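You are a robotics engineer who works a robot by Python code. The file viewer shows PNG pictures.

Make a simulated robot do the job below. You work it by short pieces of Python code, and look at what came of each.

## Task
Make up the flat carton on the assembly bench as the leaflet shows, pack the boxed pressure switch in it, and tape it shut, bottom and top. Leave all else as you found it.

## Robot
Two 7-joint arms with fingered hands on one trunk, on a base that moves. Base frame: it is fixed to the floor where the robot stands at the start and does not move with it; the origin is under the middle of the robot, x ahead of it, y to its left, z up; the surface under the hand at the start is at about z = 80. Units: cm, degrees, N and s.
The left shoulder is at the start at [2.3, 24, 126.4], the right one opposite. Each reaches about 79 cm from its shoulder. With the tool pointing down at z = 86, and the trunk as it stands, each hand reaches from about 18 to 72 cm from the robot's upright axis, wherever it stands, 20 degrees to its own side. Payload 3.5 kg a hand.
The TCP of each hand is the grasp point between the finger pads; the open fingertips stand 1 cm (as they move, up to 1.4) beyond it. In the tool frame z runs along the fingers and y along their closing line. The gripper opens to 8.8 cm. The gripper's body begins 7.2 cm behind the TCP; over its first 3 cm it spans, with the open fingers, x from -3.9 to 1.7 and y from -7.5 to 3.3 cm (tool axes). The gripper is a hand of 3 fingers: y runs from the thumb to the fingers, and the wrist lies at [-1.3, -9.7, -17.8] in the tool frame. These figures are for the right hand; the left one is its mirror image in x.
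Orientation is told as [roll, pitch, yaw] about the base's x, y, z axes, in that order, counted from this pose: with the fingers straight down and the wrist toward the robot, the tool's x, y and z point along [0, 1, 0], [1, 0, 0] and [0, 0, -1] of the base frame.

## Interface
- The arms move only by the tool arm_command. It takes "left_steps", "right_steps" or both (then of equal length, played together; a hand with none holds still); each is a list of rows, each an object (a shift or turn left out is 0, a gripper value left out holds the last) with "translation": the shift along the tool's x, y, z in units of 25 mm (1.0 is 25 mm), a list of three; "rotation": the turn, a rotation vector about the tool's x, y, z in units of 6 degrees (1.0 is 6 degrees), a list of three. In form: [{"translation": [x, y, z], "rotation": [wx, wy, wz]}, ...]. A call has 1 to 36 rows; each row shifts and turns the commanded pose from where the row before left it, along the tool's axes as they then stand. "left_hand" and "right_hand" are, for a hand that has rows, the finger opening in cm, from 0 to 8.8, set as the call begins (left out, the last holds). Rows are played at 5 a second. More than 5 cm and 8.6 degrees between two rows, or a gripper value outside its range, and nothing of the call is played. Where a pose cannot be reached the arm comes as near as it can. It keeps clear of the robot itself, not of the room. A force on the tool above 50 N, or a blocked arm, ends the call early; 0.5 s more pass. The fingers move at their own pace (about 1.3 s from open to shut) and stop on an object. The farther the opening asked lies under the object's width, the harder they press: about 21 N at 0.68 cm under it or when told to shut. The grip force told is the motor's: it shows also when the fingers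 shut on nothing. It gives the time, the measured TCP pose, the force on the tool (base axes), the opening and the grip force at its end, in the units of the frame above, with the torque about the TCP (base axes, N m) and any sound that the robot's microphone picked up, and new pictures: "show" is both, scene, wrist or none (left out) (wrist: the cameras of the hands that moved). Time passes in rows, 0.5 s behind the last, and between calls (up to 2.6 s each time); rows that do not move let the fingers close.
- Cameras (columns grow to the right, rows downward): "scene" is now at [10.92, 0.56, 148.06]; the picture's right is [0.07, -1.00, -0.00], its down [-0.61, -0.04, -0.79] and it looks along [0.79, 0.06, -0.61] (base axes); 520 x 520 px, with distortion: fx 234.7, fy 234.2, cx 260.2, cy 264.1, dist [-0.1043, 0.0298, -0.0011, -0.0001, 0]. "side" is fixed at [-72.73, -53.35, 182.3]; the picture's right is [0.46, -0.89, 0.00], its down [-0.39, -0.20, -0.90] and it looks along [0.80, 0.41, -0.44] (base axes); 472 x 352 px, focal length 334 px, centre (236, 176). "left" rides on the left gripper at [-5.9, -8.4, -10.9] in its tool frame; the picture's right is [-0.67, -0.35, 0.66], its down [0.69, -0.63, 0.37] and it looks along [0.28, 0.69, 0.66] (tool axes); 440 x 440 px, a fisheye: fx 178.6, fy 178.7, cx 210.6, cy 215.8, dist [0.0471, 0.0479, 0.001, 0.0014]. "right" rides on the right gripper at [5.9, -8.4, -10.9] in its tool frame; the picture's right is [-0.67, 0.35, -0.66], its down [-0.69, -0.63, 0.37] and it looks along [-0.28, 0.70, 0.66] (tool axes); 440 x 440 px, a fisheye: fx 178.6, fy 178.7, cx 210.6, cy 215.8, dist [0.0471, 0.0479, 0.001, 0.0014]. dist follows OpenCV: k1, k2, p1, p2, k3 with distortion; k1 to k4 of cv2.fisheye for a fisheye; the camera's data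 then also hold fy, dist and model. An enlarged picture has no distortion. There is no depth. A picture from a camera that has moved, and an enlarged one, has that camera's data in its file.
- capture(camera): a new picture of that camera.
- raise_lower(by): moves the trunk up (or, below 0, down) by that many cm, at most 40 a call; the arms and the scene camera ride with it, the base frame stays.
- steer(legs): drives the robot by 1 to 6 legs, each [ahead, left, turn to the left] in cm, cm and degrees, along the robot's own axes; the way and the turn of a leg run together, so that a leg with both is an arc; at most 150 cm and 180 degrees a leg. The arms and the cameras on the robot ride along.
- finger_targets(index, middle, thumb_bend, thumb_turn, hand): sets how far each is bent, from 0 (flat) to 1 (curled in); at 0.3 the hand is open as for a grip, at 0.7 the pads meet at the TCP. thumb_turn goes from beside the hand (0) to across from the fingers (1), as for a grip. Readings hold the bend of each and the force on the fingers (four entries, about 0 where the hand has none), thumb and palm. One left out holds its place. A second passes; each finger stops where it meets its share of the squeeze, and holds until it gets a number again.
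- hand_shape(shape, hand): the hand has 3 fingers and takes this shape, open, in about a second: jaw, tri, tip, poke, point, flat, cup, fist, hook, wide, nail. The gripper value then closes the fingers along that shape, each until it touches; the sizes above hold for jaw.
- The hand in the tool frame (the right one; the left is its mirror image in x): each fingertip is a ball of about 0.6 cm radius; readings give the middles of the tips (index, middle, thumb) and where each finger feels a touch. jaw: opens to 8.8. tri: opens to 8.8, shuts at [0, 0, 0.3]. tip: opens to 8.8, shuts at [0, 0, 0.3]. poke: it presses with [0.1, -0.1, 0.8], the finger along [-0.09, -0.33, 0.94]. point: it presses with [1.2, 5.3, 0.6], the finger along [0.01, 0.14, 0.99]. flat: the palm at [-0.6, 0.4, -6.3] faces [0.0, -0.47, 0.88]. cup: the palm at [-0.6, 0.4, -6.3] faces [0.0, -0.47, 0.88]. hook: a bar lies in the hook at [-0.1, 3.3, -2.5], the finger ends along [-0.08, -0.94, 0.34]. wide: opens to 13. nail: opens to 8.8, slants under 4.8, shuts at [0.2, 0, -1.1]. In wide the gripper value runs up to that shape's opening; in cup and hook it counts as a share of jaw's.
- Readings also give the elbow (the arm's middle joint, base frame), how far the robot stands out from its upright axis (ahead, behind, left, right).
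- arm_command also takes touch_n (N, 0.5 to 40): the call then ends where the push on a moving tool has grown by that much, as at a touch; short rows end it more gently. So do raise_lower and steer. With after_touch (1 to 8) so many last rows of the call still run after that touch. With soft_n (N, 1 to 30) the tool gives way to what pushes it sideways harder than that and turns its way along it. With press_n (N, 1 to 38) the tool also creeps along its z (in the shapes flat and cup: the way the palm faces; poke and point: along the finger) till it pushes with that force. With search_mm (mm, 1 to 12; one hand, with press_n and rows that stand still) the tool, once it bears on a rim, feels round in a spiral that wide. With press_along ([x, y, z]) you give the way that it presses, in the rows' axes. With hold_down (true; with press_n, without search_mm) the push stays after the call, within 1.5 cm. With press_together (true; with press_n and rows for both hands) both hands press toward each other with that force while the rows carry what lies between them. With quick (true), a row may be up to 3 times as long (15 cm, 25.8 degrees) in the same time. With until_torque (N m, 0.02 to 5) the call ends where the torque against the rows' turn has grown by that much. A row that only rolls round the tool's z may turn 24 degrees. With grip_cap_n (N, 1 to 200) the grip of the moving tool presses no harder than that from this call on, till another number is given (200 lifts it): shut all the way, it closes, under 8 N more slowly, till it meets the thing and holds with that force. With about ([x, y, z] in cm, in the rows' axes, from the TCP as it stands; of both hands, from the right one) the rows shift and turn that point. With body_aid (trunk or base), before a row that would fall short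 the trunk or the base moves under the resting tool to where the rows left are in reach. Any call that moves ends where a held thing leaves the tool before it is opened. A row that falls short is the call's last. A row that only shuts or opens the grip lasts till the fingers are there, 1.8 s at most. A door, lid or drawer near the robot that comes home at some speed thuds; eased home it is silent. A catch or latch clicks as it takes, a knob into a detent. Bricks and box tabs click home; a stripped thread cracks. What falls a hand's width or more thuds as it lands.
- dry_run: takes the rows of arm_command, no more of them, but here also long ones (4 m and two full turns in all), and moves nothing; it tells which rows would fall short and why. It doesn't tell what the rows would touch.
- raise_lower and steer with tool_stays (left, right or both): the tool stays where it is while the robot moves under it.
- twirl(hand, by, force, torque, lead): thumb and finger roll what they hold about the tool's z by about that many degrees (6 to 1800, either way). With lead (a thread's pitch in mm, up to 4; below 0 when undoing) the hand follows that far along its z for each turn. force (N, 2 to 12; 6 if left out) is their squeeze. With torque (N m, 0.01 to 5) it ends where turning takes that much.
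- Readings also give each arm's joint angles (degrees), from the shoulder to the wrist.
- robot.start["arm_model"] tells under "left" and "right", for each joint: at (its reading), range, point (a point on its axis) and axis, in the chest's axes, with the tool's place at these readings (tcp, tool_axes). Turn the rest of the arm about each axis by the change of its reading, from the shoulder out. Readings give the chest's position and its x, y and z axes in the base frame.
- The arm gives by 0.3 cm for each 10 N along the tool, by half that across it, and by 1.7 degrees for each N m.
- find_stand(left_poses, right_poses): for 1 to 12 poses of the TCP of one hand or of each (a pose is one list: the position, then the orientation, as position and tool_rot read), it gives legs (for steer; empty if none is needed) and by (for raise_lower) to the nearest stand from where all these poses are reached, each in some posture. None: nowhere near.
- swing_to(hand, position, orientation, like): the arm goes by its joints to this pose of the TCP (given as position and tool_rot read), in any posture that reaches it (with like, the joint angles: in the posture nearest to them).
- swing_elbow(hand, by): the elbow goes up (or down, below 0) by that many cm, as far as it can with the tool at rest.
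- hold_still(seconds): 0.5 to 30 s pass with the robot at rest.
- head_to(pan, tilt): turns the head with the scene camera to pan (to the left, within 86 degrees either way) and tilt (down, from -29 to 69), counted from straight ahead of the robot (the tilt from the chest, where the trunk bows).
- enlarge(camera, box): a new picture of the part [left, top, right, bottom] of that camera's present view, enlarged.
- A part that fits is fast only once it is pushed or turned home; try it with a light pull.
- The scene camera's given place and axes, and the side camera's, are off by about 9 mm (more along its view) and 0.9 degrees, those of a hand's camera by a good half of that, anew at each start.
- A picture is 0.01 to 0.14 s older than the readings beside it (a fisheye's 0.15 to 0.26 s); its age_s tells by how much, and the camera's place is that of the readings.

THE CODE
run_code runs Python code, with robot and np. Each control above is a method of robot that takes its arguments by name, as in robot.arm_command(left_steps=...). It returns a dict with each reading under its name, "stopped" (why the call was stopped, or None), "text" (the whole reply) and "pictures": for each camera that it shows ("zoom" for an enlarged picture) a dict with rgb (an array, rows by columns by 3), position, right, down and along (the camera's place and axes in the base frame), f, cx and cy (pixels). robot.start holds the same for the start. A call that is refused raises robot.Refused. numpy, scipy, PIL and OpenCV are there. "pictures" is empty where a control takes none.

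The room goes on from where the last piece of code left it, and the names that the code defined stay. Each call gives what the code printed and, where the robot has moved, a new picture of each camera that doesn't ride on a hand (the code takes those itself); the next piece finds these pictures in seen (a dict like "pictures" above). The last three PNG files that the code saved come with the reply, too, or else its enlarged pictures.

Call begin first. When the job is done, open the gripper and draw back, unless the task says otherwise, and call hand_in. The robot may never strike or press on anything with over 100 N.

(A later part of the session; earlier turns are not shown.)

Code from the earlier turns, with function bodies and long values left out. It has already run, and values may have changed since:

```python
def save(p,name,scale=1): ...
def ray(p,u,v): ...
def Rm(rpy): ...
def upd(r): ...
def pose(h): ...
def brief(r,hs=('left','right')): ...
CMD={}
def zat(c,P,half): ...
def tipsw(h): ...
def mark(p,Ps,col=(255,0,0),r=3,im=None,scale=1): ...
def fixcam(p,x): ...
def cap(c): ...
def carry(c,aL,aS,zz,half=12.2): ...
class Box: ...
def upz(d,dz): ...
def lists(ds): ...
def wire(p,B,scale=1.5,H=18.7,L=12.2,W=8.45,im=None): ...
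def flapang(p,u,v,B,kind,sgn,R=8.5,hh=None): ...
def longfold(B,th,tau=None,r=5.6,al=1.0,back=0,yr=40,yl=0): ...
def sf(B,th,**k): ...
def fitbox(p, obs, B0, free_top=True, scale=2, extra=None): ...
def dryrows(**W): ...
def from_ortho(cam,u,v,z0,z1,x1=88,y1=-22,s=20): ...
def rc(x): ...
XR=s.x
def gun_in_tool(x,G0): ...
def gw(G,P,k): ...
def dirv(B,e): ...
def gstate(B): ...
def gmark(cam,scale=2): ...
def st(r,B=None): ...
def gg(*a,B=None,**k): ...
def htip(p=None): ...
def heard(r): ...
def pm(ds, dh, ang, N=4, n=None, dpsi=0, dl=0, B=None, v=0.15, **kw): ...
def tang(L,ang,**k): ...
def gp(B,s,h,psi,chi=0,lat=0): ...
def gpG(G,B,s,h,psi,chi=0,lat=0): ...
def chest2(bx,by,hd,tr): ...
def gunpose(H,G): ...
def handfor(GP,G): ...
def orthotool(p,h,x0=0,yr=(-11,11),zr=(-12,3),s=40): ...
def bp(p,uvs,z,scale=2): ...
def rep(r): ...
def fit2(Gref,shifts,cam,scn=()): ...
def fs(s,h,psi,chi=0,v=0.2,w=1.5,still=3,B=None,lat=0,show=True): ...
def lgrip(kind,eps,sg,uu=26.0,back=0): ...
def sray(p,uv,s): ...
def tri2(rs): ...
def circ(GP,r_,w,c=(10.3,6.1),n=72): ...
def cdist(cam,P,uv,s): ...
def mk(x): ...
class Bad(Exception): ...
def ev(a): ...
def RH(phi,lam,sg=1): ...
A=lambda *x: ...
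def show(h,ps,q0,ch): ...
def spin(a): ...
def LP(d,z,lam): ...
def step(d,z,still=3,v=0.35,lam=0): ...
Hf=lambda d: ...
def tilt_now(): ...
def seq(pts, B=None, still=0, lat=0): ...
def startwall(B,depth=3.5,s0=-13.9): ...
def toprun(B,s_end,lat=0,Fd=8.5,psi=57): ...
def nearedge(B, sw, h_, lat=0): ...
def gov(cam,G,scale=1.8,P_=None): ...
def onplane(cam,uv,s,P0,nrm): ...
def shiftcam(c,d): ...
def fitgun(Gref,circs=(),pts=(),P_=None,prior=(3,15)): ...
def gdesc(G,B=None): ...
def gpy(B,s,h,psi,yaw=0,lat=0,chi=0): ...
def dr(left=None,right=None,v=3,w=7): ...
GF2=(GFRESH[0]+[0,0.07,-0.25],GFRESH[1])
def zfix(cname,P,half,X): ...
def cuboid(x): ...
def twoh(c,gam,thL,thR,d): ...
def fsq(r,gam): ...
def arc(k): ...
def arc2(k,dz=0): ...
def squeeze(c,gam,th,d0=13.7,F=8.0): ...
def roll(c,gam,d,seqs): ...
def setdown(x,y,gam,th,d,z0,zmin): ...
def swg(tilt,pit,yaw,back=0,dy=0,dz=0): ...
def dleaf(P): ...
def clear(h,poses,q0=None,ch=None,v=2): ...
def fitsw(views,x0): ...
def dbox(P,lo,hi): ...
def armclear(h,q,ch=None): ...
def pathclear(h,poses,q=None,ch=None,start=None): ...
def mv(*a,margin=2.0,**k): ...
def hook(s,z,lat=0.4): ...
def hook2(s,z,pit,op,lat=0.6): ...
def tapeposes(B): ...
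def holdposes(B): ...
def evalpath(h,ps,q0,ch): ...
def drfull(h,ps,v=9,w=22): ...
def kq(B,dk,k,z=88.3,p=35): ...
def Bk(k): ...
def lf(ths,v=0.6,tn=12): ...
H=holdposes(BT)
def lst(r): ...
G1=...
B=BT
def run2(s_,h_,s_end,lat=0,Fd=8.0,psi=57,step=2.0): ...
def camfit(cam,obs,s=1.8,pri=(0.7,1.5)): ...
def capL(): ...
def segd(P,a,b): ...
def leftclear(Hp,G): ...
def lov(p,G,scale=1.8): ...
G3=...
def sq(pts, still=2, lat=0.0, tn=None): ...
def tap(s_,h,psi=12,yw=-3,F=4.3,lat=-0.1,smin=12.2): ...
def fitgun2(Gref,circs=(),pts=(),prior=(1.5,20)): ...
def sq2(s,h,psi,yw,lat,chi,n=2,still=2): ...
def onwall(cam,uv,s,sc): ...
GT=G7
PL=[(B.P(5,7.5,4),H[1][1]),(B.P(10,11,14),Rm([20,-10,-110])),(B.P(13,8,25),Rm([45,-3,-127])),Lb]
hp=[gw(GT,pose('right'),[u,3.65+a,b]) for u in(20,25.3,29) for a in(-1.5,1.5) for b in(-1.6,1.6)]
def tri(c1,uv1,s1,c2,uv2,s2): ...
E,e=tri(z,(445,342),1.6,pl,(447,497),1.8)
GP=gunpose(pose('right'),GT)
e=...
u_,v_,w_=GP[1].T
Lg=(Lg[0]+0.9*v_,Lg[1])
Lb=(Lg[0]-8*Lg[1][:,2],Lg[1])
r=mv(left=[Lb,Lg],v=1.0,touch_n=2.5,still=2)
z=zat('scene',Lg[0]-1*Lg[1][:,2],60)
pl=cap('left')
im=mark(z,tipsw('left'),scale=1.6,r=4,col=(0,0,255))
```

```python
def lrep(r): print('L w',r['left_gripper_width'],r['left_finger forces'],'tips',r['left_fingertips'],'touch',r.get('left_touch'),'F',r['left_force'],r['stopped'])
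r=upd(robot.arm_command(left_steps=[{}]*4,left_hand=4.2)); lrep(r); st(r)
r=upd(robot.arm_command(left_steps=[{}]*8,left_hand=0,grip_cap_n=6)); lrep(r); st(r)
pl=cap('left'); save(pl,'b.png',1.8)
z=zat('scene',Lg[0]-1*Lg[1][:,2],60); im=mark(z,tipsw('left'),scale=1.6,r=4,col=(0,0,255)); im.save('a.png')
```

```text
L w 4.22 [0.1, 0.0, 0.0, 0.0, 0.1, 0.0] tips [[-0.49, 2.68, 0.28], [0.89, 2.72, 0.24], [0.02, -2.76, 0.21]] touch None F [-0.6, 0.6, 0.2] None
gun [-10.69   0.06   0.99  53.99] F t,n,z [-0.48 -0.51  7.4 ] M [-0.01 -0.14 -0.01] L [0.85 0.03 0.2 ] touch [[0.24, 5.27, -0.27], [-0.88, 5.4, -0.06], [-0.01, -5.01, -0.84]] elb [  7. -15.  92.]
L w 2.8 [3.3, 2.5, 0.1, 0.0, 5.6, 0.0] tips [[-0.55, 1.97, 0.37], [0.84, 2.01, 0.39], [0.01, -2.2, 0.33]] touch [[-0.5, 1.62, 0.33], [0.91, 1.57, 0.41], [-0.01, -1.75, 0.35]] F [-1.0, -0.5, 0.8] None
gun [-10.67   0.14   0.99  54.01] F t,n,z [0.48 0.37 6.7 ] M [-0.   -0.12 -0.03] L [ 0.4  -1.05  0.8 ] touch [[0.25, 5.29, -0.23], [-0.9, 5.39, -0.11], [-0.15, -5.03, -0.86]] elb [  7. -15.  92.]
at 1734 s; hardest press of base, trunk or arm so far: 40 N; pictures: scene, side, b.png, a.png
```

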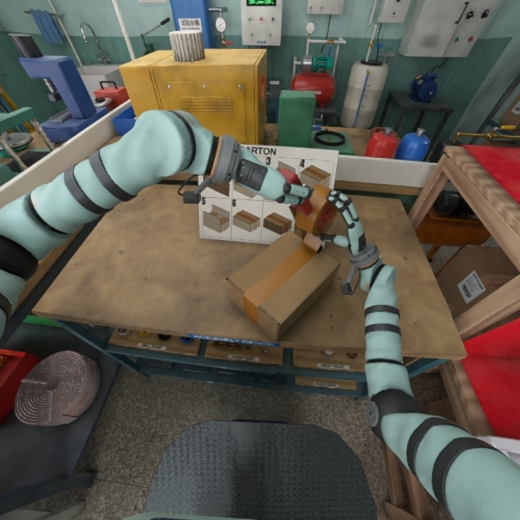

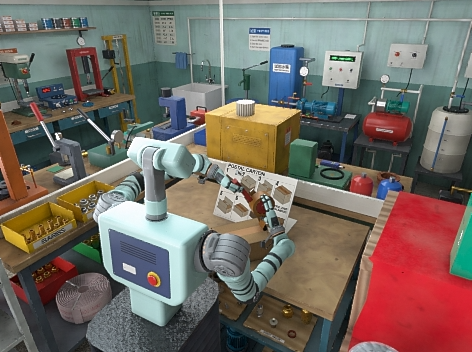

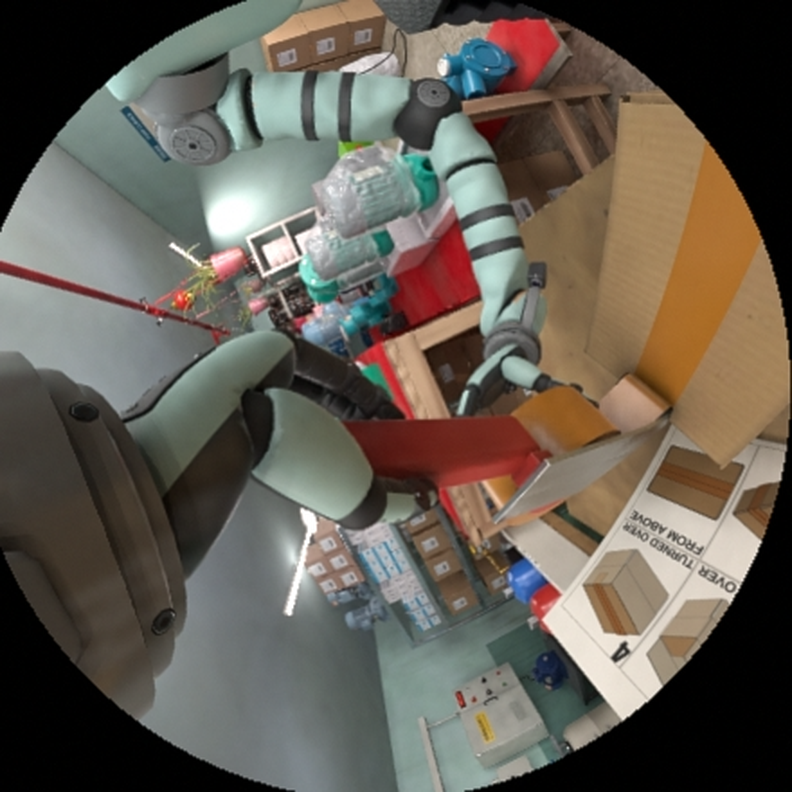

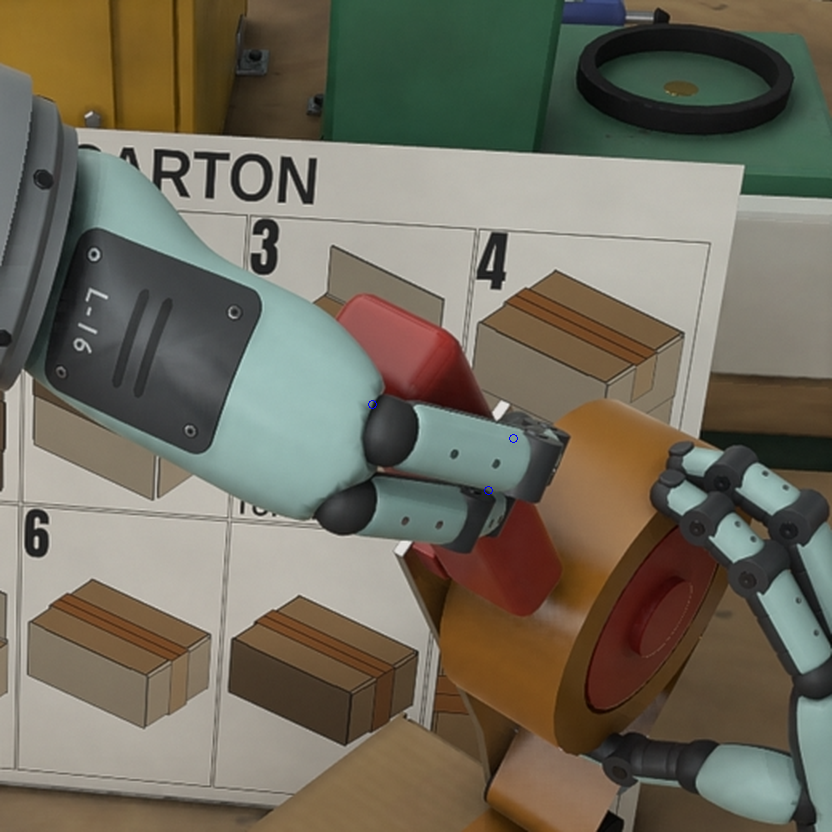

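```python
r=upd(robot.arm_command(left_steps=[{}]*5,left_hand=0,grip_cap_n=200)); lrep(r); st(r)
assert r['left_finger forces'][4]>14 and r['left_gripper_width']>2.2
GP=gunpose(pose('right'),GT)
r=upd(robot.arm_command(right_steps=[{}]*5,right_hand=12.6)); CMD.clear(); rep(r); lrep(r)
z=zat('scene',B.P(-9,0,11),50); pr=cap('right'); prx=fixcam(pr,XR)
gov(z,GT,1.6).save('a.png'); gov(prx,GT).save('b.png')
```

```text
L w 2.6 [12.4, 6.9, 0.0, 0.0, 19.0, 0.0] tips [[-0.5, 1.95, 0.29], [0.89, 1.95, 0.27], [-0.13, -2.16, 0.18]] touch [[-0.47, 1.58, 0.29], [0.86, 1.68, 0.26], [-0.18, -1.83, 0.18]] F [0.0, -1.1, 0.3] None
gun [-10.66   0.17   1.    53.97] F t,n,z [0.59 1.08 7.  ] M [-0.01 -0.14  0.01] L [-0.75 -0.81  0.3 ] touch [[0.31, 5.29, -0.32], [-0.87, 5.39, -0.16], [-0.08, -4.98, -0.81]] elb [  7. -15.  92.]
w 12.61 [0.0, 0.1, 0.0, 0.0, 0.0, 0.0] tips [[0.54, 6.8, -0.94], [-0.93, 6.87, -0.94], [0.02, -6.93, -1.16]] touch None F [-0.8, -0.5, 0.6] [45.32, -4.11, 103.57]
L w 2.62 [12.3, 6.9, 0.1, 0.0, 19.2, 0.0] tips [[-0.5, 1.95, 0.29], [0.89, 1.95, 0.27], [-0.13, -2.16, 0.18]] touch [[-0.49, 1.59, 0.3], [0.89, 1.65, 0.31], [-0.09, -1.84, 0.17]] F [-0.2, 0.6, 0.3] None
at 1738 s; hardest press of base, trunk or arm so far: 40 N; pictures: scene, side, a.png, b.png
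```

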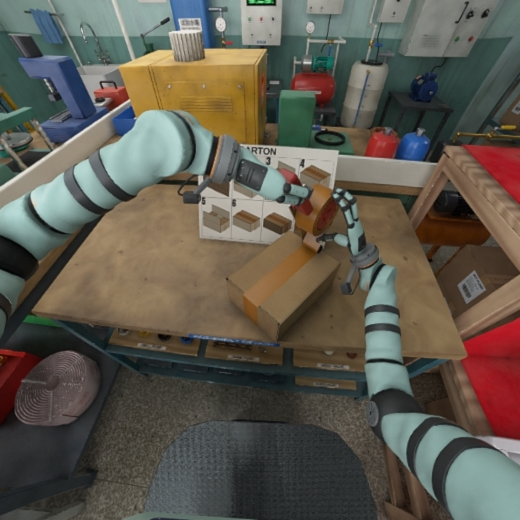

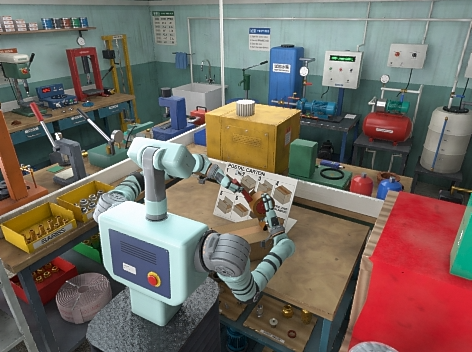

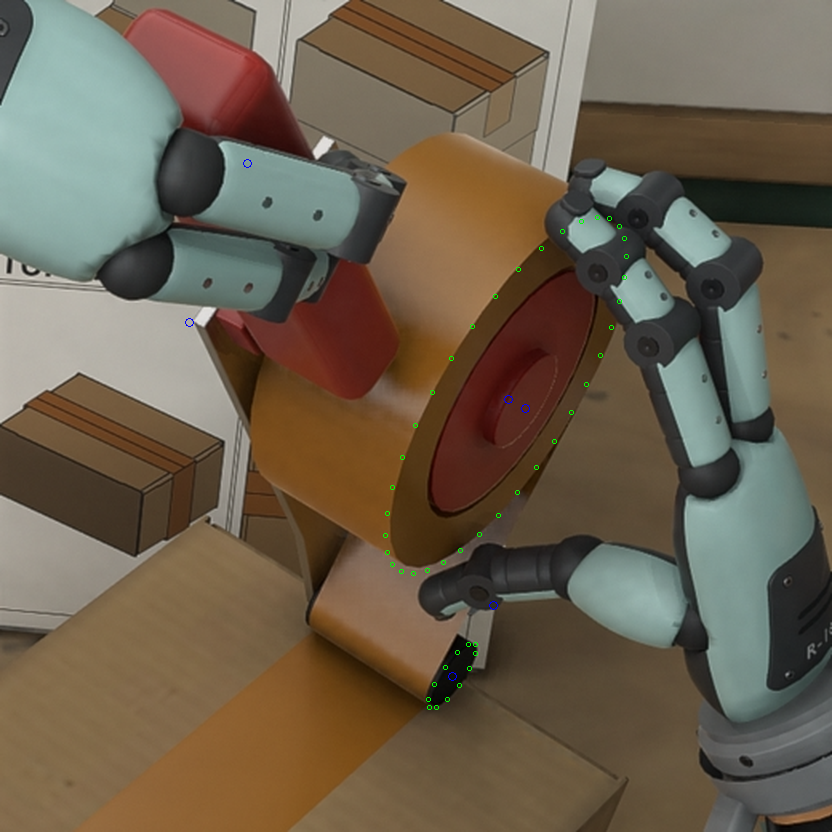

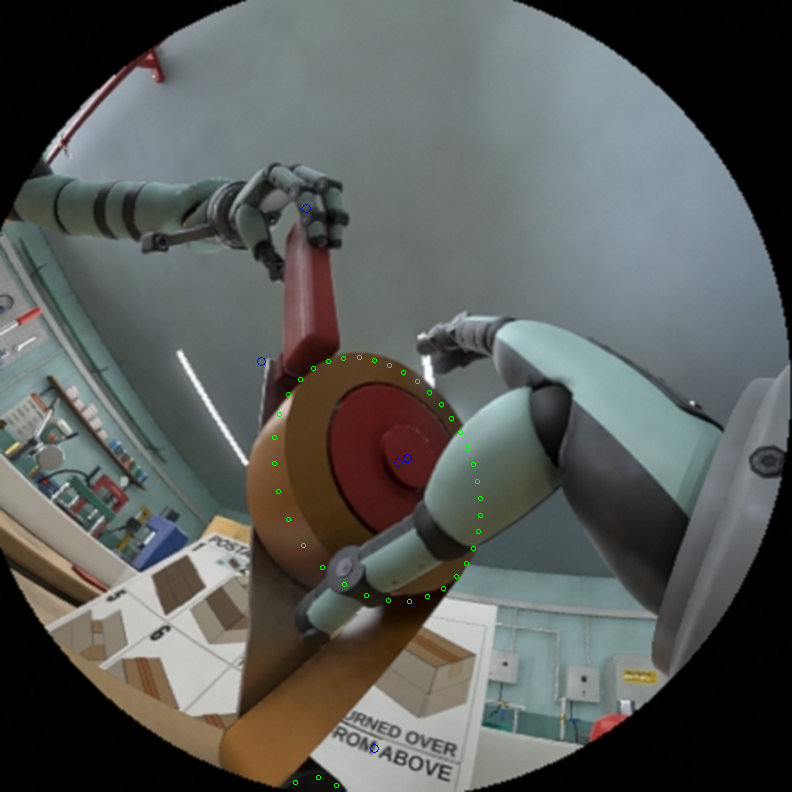

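```python
GPr=(GP[0]+[0,0,0.22],GP[1])
Hn=handfor(GPr,GF2); Hn=(Hn[0]+0.1*Hn[1][:,2],Hn[1])
r=mv(right=Hn,v=0.4,w=2,touch_n=2.5,still=2); brief(r,['right']); rep(r); lrep(r)
z=zat('scene',B.P(-9,0,11),50); pr=cap('right')
gov(z,GF2,1.6).save('a.png'); gov(pr,GF2).save('b.png')
```

```text
R [ 46.08  -4.05 103.35] [-101.5  -85.3  149.6] F [-1.5  0.2 -0.9] M [ 0.    0.   -0.01] w 12.61 g 0.1 elb [  7. -15.  92.]
  > left_touch: [[-0.5, 1.72, 0.3], [0.92, 1.55, 0.33], [-0.12, -1.87, 0.18]]
w 12.61 [0.0, 0.0, 0.0, 0.0, 0.0, 0.1] tips [[0.54, 6.8, -0.94], [-0.93, 6.87, -0.94], [0.02, -6.93, -1.16]] touch None F [-1.5, 0.2, -0.9] [46.08, -4.05, 103.35]
L w 2.62 [12.2, 6.9, 0.1, 0.0, 19.2, 0.1] tips [[-0.5, 1.95, 0.29], [0.89, 1.95, 0.27], [-0.13, -2.16, 0.18]] touch [[-0.5, 1.72, 0.3], [0.92, 1.55, 0.33], [-0.12, -1.87, 0.18]] F [-0.6, 0.2, 0.5] None
at 1740 s; hardest press of base, trunk or arm so far: 40 N; pictures: scene, side, a.png, b.png
```

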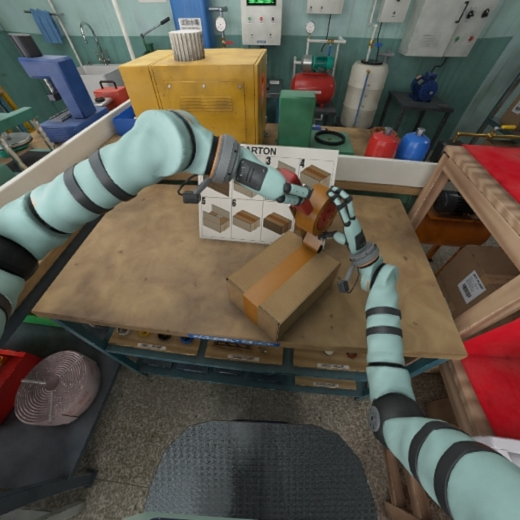

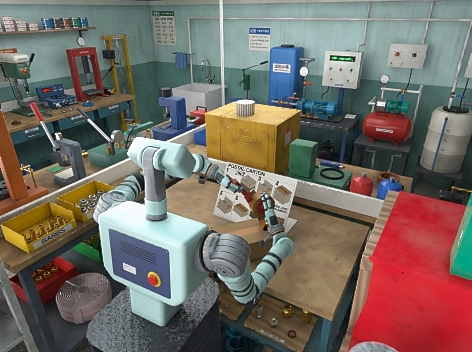

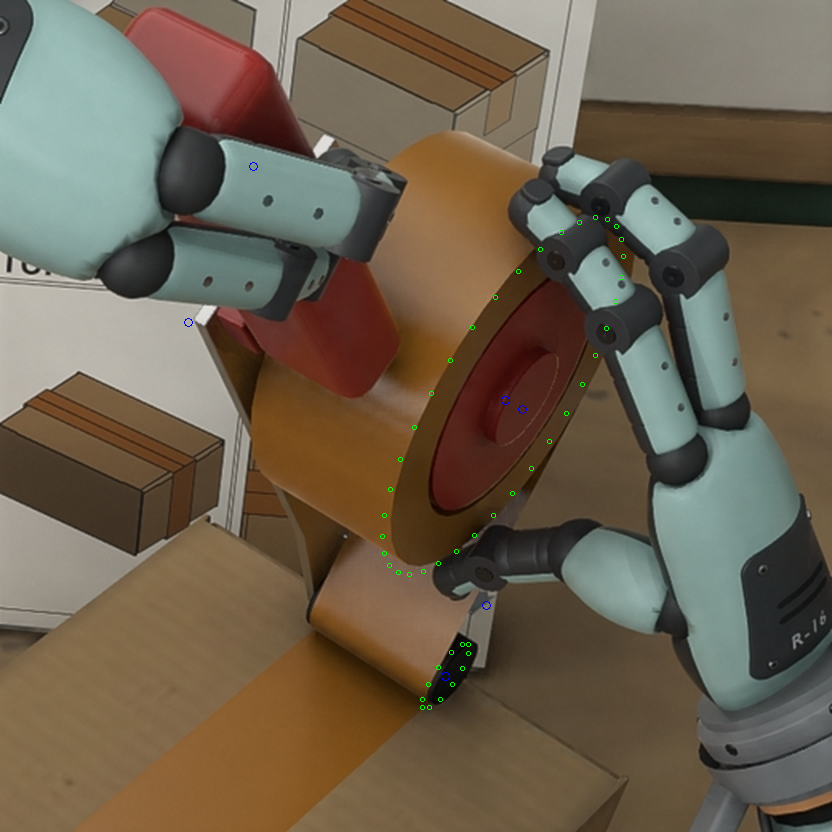

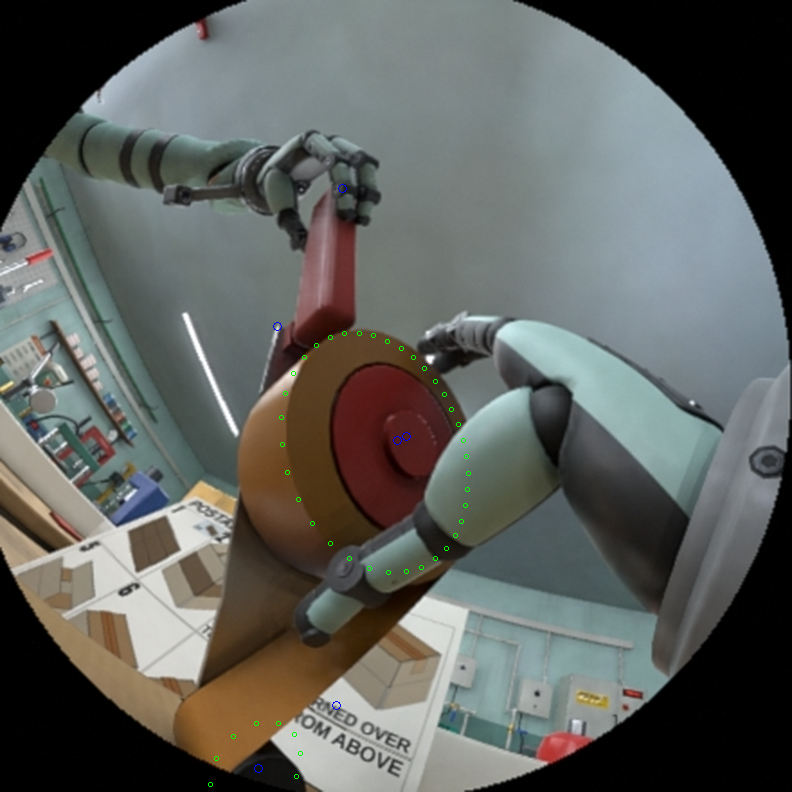

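```python
r=upd(robot.arm_command(right_steps=[{'translation':[-0.15/2.5,0,-0.15/2.5]},{},{},{}],right_hand=11.7)); rep(r)
r=upd(robot.arm_command(right_steps=[{}]*8,right_hand=0)); rep(r); lrep(r); CMD.clear()
pr=cap('right'); gov(pr,GF2).save('b.png')
```

```text
w 11.6 [0.8, 0.0, 0.0, 0.0, 0.3, 0.0] tips [[0.49, 6.2, -0.56], [-0.89, 6.32, -0.65], [0.1, -6.1, -0.48]] touch [[0.39, 5.63, -1.13], None, [-0.23, -4.93, -1.29]] F [-0.2, -0.1, -0.8] [46.02, -4.27, 103.53]
w 10.67 [14.3, 5.5, 0.1, 0.0, 16.6, 0.0] tips [[0.58, 5.82, -0.29], [-0.97, 5.71, -0.19], [-0.03, -5.49, -0.26]] touch [[0.47, 5.49, -0.85], [-0.9, 5.4, -0.22], [-0.13, -5.09, -1.21]] F [-0.8, -0.7, 1.6] [46.03, -4.38, 103.49]
L w 2.57 [12.1, 6.5, 0.1, 0.0, 19.5, 0.0] tips [[-0.5, 1.95, 0.29], [0.92, 1.92, 0.37], [-0.13, -2.18, 0.19]] touch [[-0.48, 1.54, 0.33], [0.87, 1.61, 0.37], [-0.04, -1.83, 0.22]] F [1.4, 0.1, 0.7] None
at 1743 s; hardest press of base, trunk or arm so far: 40 N; pictures: scene, side, b.png
```

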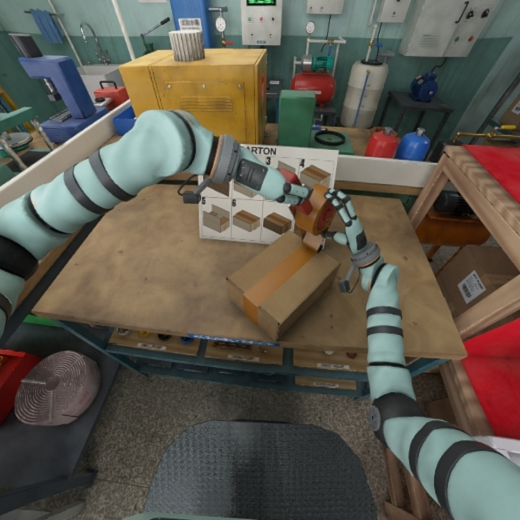

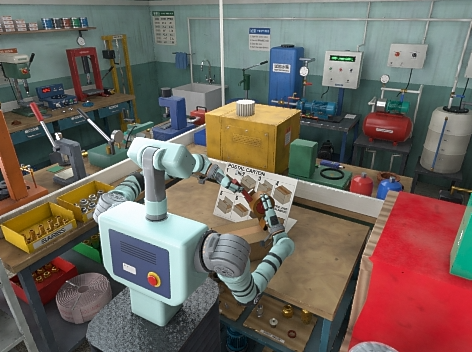

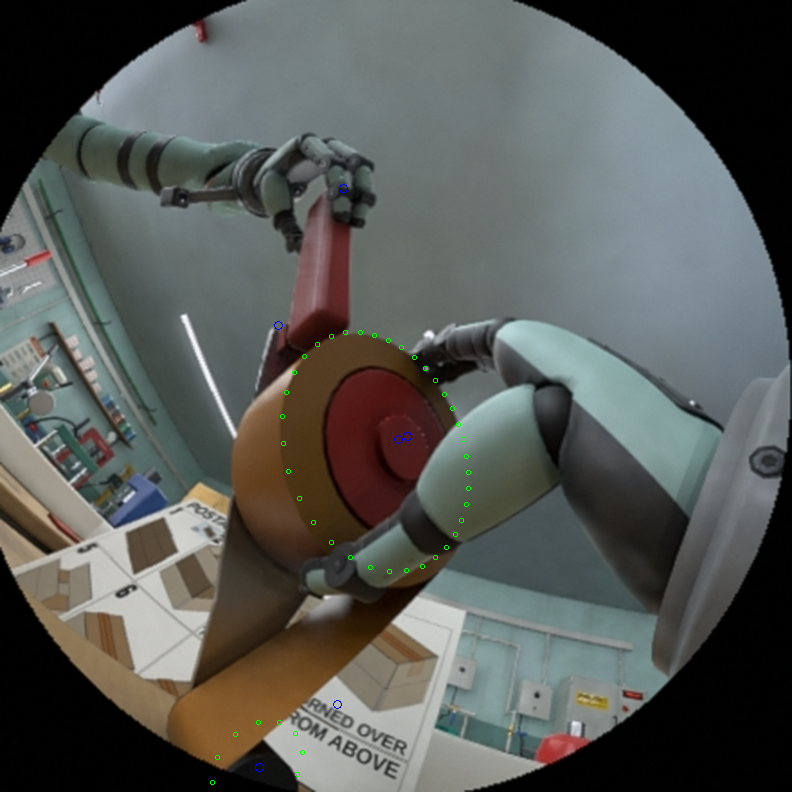

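```python
GT=GF2
r=upd(robot.arm_command(left_steps=[{}]*5,left_hand=7.5)); lrep(r); rep(r)
Lb=(Lg[0]-11*Lg[1][:,2],Lg[1])
r=mv(left=Lb,v=1.5,touch_n=3); st(r)
PL=[(B.P(13,8,25),Rm([45,-3,-127])),(B.P(10,11,14),Rm([20,-10,-110])),(B.P(5,7.5,4),H[1][1]),(B.P(4.5,6.7,1.5),H[1][1])]
r=mv(left=PL,v=2.5,w=6,left_hand=0,still=1); print(r['left_elbow'])
for h_l in (0.8,0.55,0.4,0.25,0.1):
    r=mv(left=(B.P(4.5,6.7,h_l),H[1][1]),v=0.5,still=3,rel=True)
    if lst(r)>12: break
st(r); print(r['left_elbow'])
for s1,h1,psi in[(5,1.2,57),(12.5,1.5,55),(14,1,45),(13.8,-2.5,45),(13.8,-3,58)]:
    print((s1,h1,psi),leftclear(gpy(B,s1,h1,psi,0),GT))
z=zat('scene',B.P(-9,0,8),50); gov(z,GT,1.6).save('a.png')
```

```text
L w 7.75 [0.0, 0.1, 0.0, 0.1, 0.0, 0.0] tips [[-0.41, 4.27, 0.42], [0.95, 4.29, 0.33], [0.02, -4.41, 0.31]] touch None F [-0.6, 0.0, -0.3] None
w 10.63 [14.7, 6.2, 0.1, 0.0, 17.1, 0.0] tips [[0.58, 5.82, -0.29], [-0.88, 5.77, -0.24], [-0.03, -5.49, -0.26]] touch [[0.52, 5.47, -0.88], [-0.93, 5.43, -0.17], [0.02, -5.09, -1.05]] F [-1.1, -0.1, 4.3] [46.03, -4.33, 103.5]
gun [-10.66   0.12   1.27  53.69] F t,n,z [-0.17  0.7   8.7 ] M [-0.11 -0.14 -0.01] L [ 0.24 -0.77 -0.3 ] touch [[0.39, 5.35, -0.85], [-0.84, 5.37, -0.07], [0.0, -5.12, -1.08]] elb [  7. -15.  92.]
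[21.23, 43.16, 110.32]
L F [-0.   1.5  4.4] tips [[4.66, 6.34, 0.65], [3.61, 7.29, 0.82], [4.28, 6.78, 0.78]] [0.0, 0.0, 0.0, 0.0, 0.0, 0.1] 0.0
L F [1.1 0.5 8.1] tips [[4.65, 6.34, 0.64], [3.6, 7.29, 0.81], [4.27, 6.78, 0.77]] [0.0, 0.0, 0.0, 0.1, 0.1, 0.1] 0.0
L F [ 1.2  0.8 12.3] tips [[4.65, 6.34, 0.62], [3.6, 7.29, 0.8], [4.43, 6.87, 0.92]] [0.1, 0.0, 0.0, 0.0, 0.1, 0.0] 0.0
gun [-10.61   0.16   1.31  53.64] F t,n,z [-0.31  0.7   8.  ] M [-0.19 -0.15  0.  ] L [ 2.26  0.23 11.8 ] touch [[0.36, 5.29, -0.88], [-0.95, 5.3, -0.11], [0.08, -5.08, -1.11]] elb [  8. -15.  92.]
[21.12, 43.15, 109.54]
(5, 1.2, 57) (np.float64(10.2), 'cam')
(12.5, 1.5, 55) (np.float64(9.5), 'cam')
(14, 1, 45) (np.float64(5.6), 'upper')
(13.8, -2.5, 45) (np.float64(6.1), 'upper')
(13.8, -3, 58) (np.float64(7.9), 'cam')
at 1757 s; hardest press of base, trunk or arm so far: 40 N; pictures: scene, side, a.png
```

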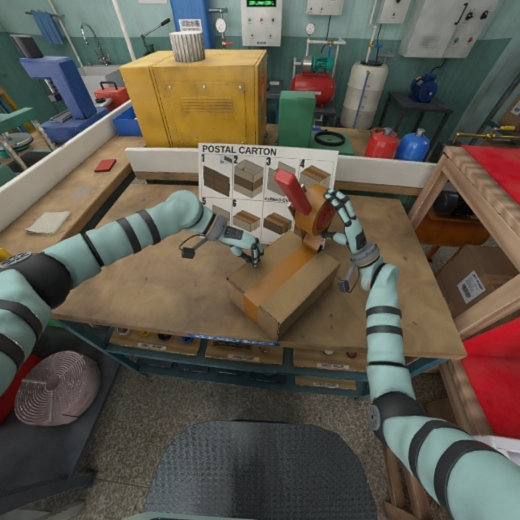

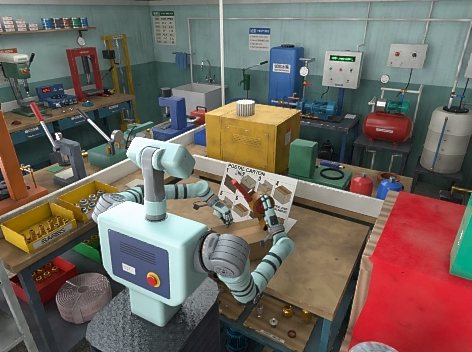

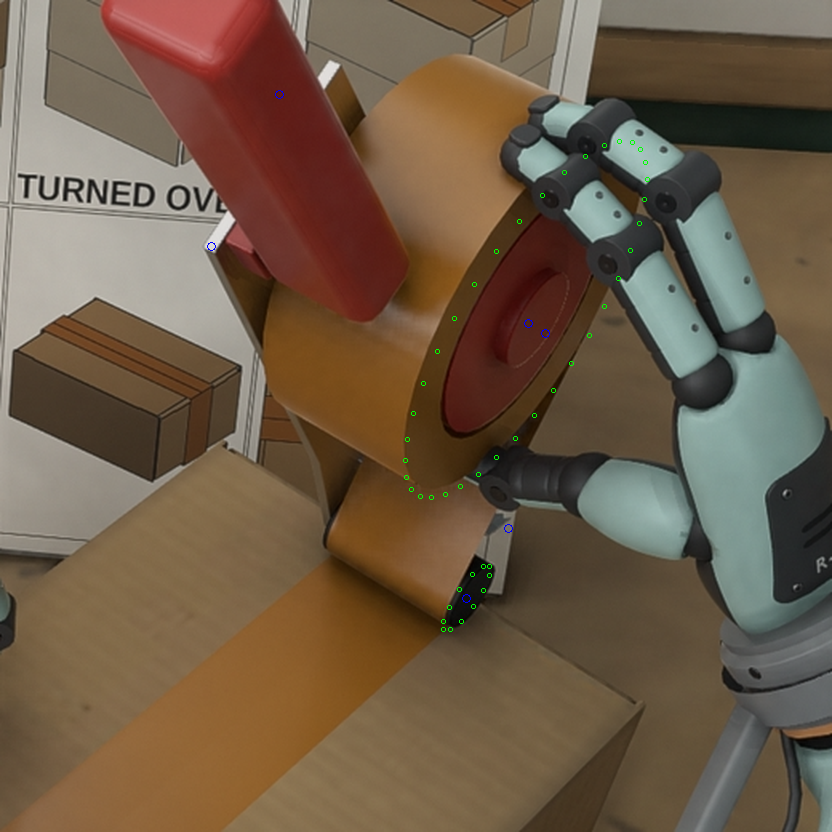

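```python
CMD.pop('right',None)
r=sq2(-10.6,1.25,57,0,-0.1,0,3,2); h_=1.15; s_=-10.6
for i in range(4):
    r=sq2(s_,round(h_,2),57,0,-0.1,0,1,2); f=r['f'][1]
    if f>5.3: break
    h_-=0.1
while s_<11.2:
    s_=min(s_+2.2,11.25)
    r=sq2(round(s_,2),round(h_,2),57,0,-0.15,0,4,2); f=r['f'][1]; F=np.array(r['right_mean force'])
    if 'snap' in heard(r) or abs(F@B.n)>2.5 or r['f'][0]<-3: print('halt'); break
    h_-=float(np.clip((6.5-f)/35,-0.12,0.15))
z=zat('scene',B.P(11,0,5),55); gov(z,GT,1.6).save('a.png'); pl=cap('left'); save(pl,'c.png',1.8); pr=cap('right'); gov(pr,GT).save('b.png')
```

```text
-> (-10.6, 1.25, 57) at [-10.61  -0.1    1.21  57.07] Ft,n,z [-0.3  0.6  9.7] w 10.44 [[0.41, 5.4, -0.9], [-0.91, 5.38, -0.07], [-0.1, -5.16, -1.05]] 
-> (-10.6, 1.15, 57) at [-10.63  -0.1    1.18  56.98] Ft,n,z [-0.   0.7 12.1] w 10.43 [[0.51, 5.41, -0.76], [-0.95, 5.39, -0.1], [-0.08, -5.09, -1.05]] 
-> (-8.4, 1.15, 57) at [-8.6  -0.34  1.24 56.64] Ft,n,z [-1.1  0.1 10.9] w 10.43 [[0.48, 5.31, -0.7], [-0.87, 5.4, -0.11], [-0.09, -5.11, -1.03]] heard: rip
-> (-6.2, 1.27, 57) at [-6.23 -0.29  1.4  56.84] Ft,n,z [-0.6 -0.   9.6] w 10.42 [[0.4, 5.3, -0.69], [-0.93, 5.33, -0.14], [0.11, -5.2, -1.03]] heard: rip
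-> (-4.0, 1.36, 57) at [-4.11 -0.43  1.34 57.05] Ft,n,z [-0.8  0.1  6.7] w 10.37 [[0.42, 5.29, -0.68], [-0.85, 5.3, -0.04], [0.02, -5.25, -1.0]] heard: rip
-> (-1.8, 1.36, 57) at [-2.06 -0.41  1.44 57.15] Ft,n,z [-0.4 -0.5  5.3] w 10.42 [[0.37, 5.23, -0.69], [-0.95, 5.29, -0.11], [-0.02, -5.2, -1.03]] heard: rip
-> (0.4, 1.33, 57) at [ 0.11 -0.34  1.35 56.95] Ft,n,z [-1.  -0.2  7.3] w 10.41 [[0.39, 5.26, -0.7], [-0.96, 5.33, -0.12], [-0.05, -5.24, -1.02]] heard: rip
-> (2.6, 1.35, 57) at [ 2.39 -0.29  1.45 57.05] Ft,n,z [-0.6  0.   6.3] w 10.48 [[0.29, 5.3, -0.71], [-0.86, 5.34, -0.05], [-0.01, -5.2, -1.07]] heard: rip
-> (4.8, 1.34, 57) at [ 4.65 -0.39  1.4  57.16] Ft,n,z [0.1 0.1 5.6] w 10.48 [[0.41, 5.25, -0.63], [-0.84, 5.29, -0.1], [0.1, -5.24, -1.03]] heard: rip
-> (7.0, 1.32, 57) at [ 6.9  -0.38  1.37 57.16] Ft,n,z [-0.6  0.1  5.2] w 10.47 [[0.39, 5.31, -0.72], [-0.87, 5.41, -0.08], [-0.12, -5.18, -0.99]] 
-> (9.2, 1.28, 57) at [ 8.97 -0.4   1.47 57.06] Ft,n,z [-0.7  0.   6.1] w 10.48 [[0.36, 5.36, -0.76], [-0.94, 5.34, -0.07], [0.05, -5.2, -1.01]] heard: rip
-> (11.25, 1.27, 57) at [11.05 -0.42  1.24 57.05] Ft,n,z [-0.6  0.1  6. ] w 10.48 [[0.45, 5.32, -0.77], [-0.89, 5.34, -0.11], [0.0, -5.15, -0.99]] heard: rip
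at 1773 s; hardest press of base, trunk or arm so far: 40 N; pictures: scene, side, a.png, c.png, b.png
```

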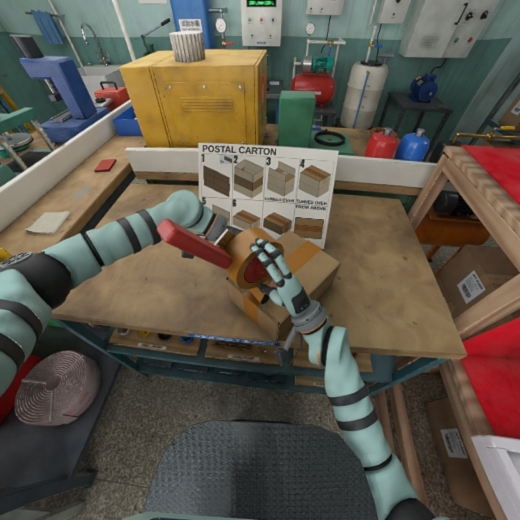

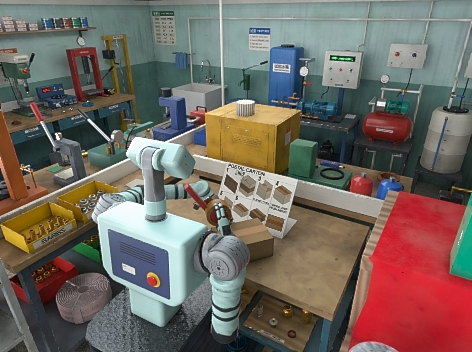

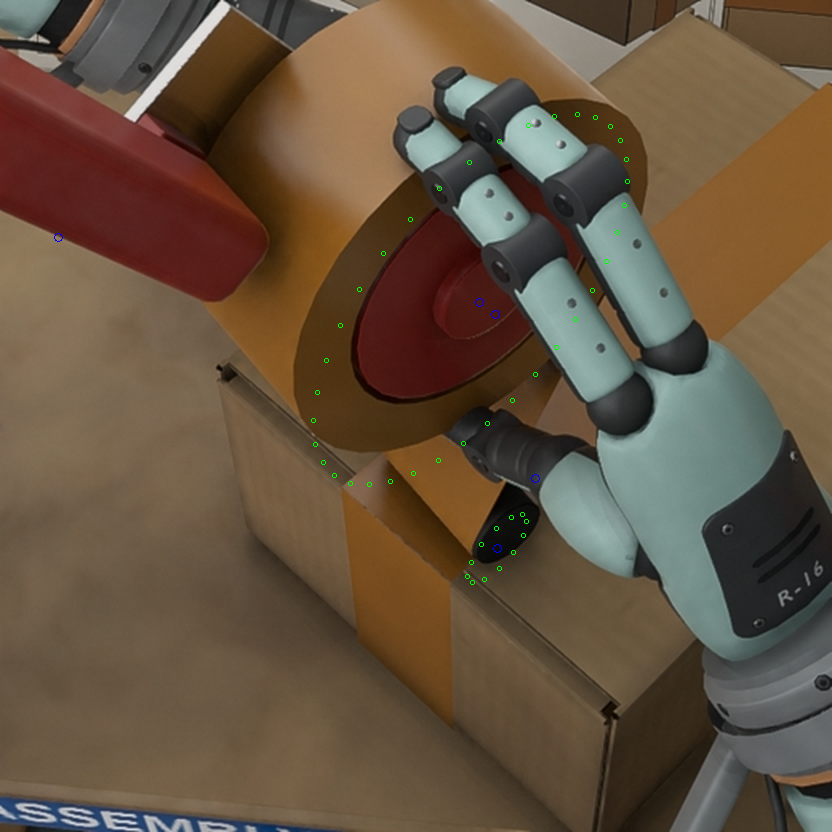

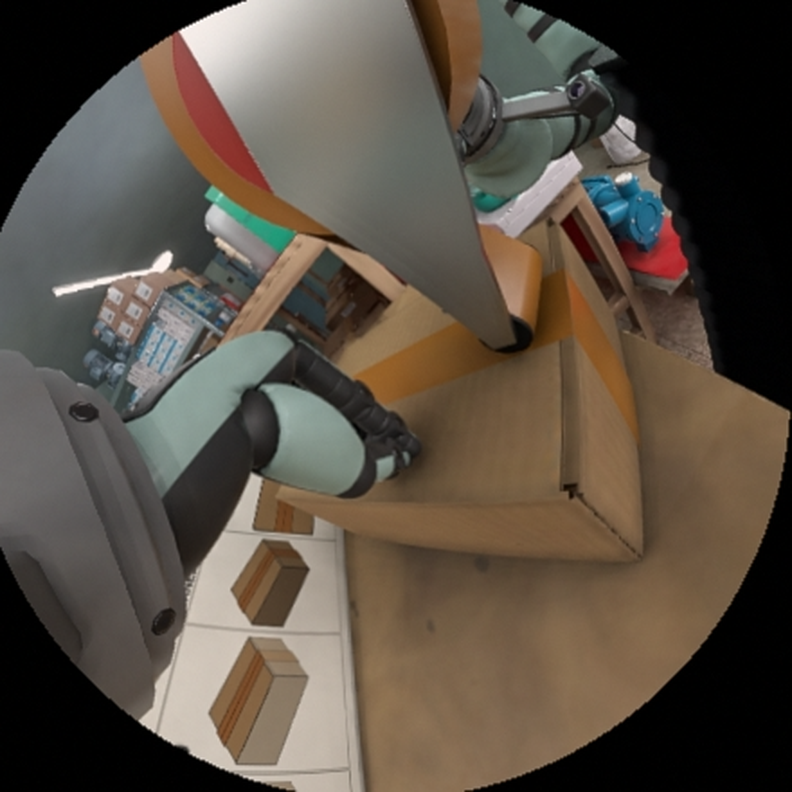

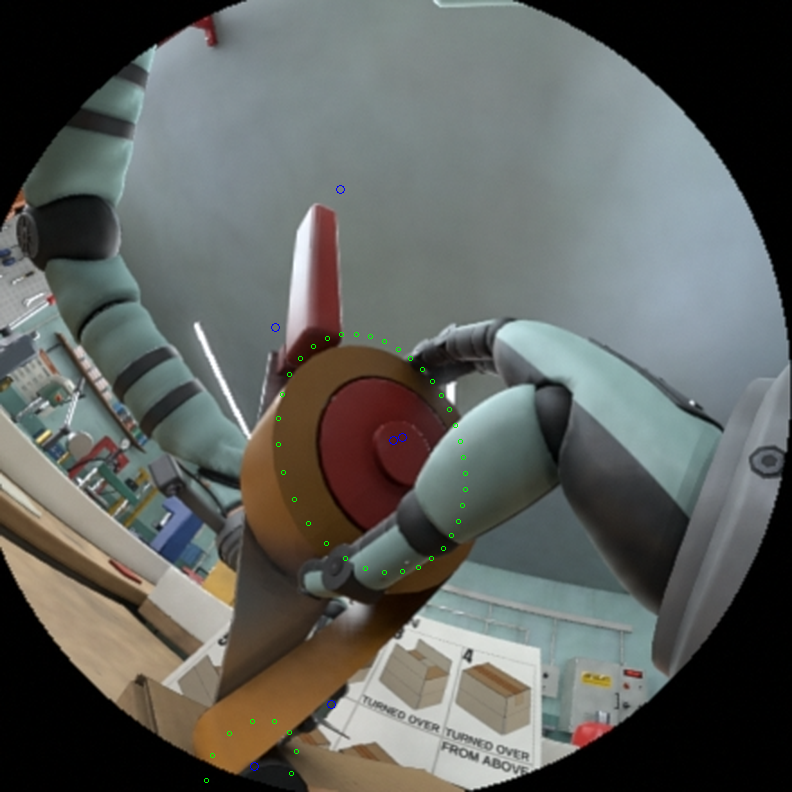

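```python
r=sq2(12.3,1.27,57,0,-0.15,0,3,2)
r=sq2(12.4,2.1,57,0,-0.15,0,2,2)
z=zat('scene',B.P(12,0,5),55); pl=cap('left'); pr=cap('right'); prx=fixcam(pr,XR)
obsL=[(B.P(12.0,8.5,-0.1),(572,491)),(B.P(12.0,-8.6,-0.1),(552,222)),(B.P(12.1,8.55,-10.45),(643,560)),(B.P(-11.9,8.5,0),(278,493))]
plc=camfit(pl,obsL); LC={k:plc[k] for k in('position','right','down','along')}
gov(z,G3,1.6).save('a.png'); lov(plc,G3).save('c.png'); gdesc(G3)
```

```text
-> (12.3, 1.27, 57) at [12.11 -0.37  1.35 57.06] Ft,n,z [-0.8 -0.3  5.8] w 10.48 [[0.47, 5.29, -0.69], [-0.96, 5.3, -0.1], [-0.06, -5.25, -0.99]] 
-> (12.4, 2.1, 57) at [12.35 -0.41  2.14 57.53] Ft,n,z [ 0.2 -0.2  0.6] w 10.47 [[0.42, 5.25, -0.67], [-0.85, 5.23, -0.07], [0.1, -5.21, -1.02]] 
cam [ 0.52 -0.34  0.47 -0.74  0.07 -0.82] res [-0. -0.  1. -1. -1. -0.  0.  1.]
roller [11.36 -0.66  2.41] ends [11.8  -3.27  2.53] [10.92  1.95  2.3 ] psi 55.6 w(t,n,z) [-0.17  0.98 -0.04] roll in tool [-0.66  0.27  1.31] w in tool [-0.17 -0.04  0.98]
at 1775 s; hardest press of base, trunk or arm so far: 40 N; pictures: scene, side, a.png, c.png
```

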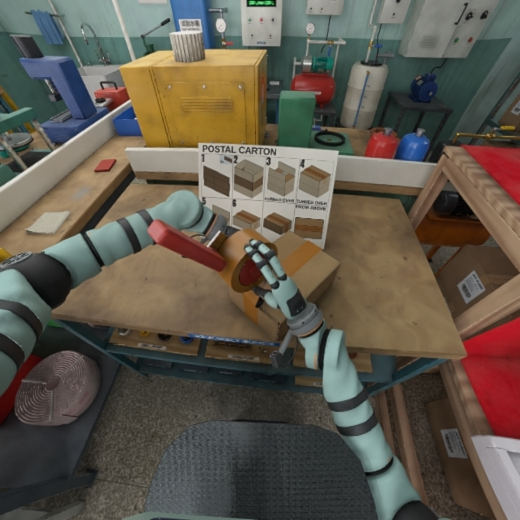

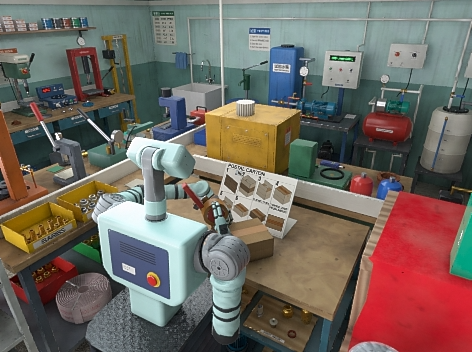

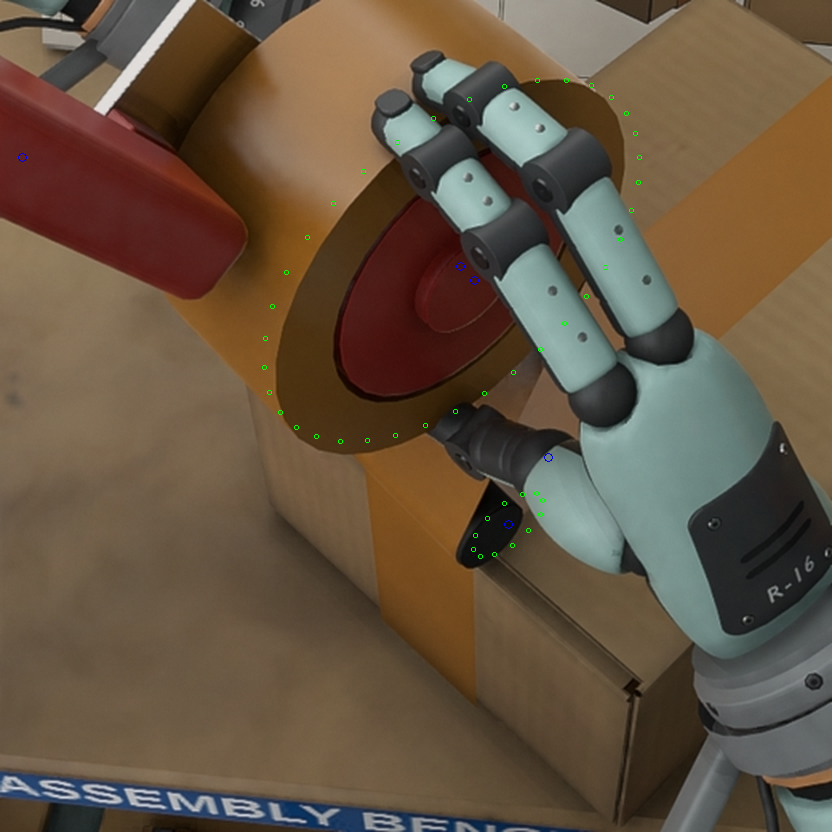

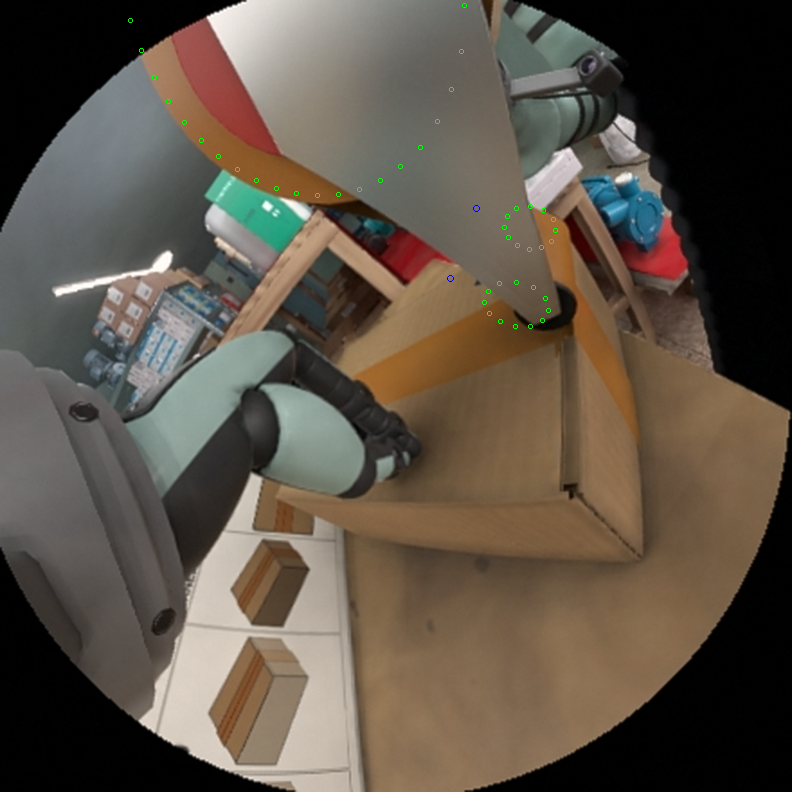

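```python
G8=fitgun2(G1,circs=[(z,np.array([(276,385),(287,315),(330,232),(292,430),(345,454),(405,442),(625,150),(600,92),(560,80)]),1.6,3,-2.45)],
  pts=[(z,'roller',(490,528),1.6,2),(plc,np.array([0,0,2.65]),(544,305),1.8,4)],prior=(0.8,8)); gdesc(G8)
c=G8[0]+G8[1]@[10.3,6.1,0]
assert np.linalg.norm(c-[-0.2,0,1.3])<0.9
GT=G8
P_=[gpy(B,13.4,1.7,48,0),gpy(B,14,0.3,40,0),gpy(B,13.0,-1,38,0),gpy(B,13.0,-3.2,38,0),gpy(B,13.2,-3.2,56,2)]
print(drfull('right',P_,3,8),pathclear('right',P_)[0]); print([leftclear(p,GT) for p in P_])
```

```text
dx [-0.26  0.18  0.16 -1.74 -0.31 -0.23] res [ 0.1  0.4  0.5  0.   0.5  0.9  0.8  0.7  0.2  0.1  0.9 -1.3  0.2  0.7 -0.4]
roller [12.01 -0.28  2.23] ends [12.19 -2.92  2.3 ] [11.83  2.37  2.15] psi 57.4 w(t,n,z) [-0.07  1.   -0.03] roll in tool [-0.4   0.12  1.4 ] w in tool [-0.07 -0.02  1.  ]
(8, 'every row is in reach') (np.float64(4.4), 'bench', array([ -7., -15.,  88.]))
[(np.float64(7.4), 'upper'), (np.float64(4.0), 'upper'), (np.float64(4.6), 'upper'), (np.float64(5.3), 'upper'), (np.float64(7.9), 'cam')]
at 1775 s; hardest press of base, trunk or arm so far: 40 N; pictures: scene, side
```

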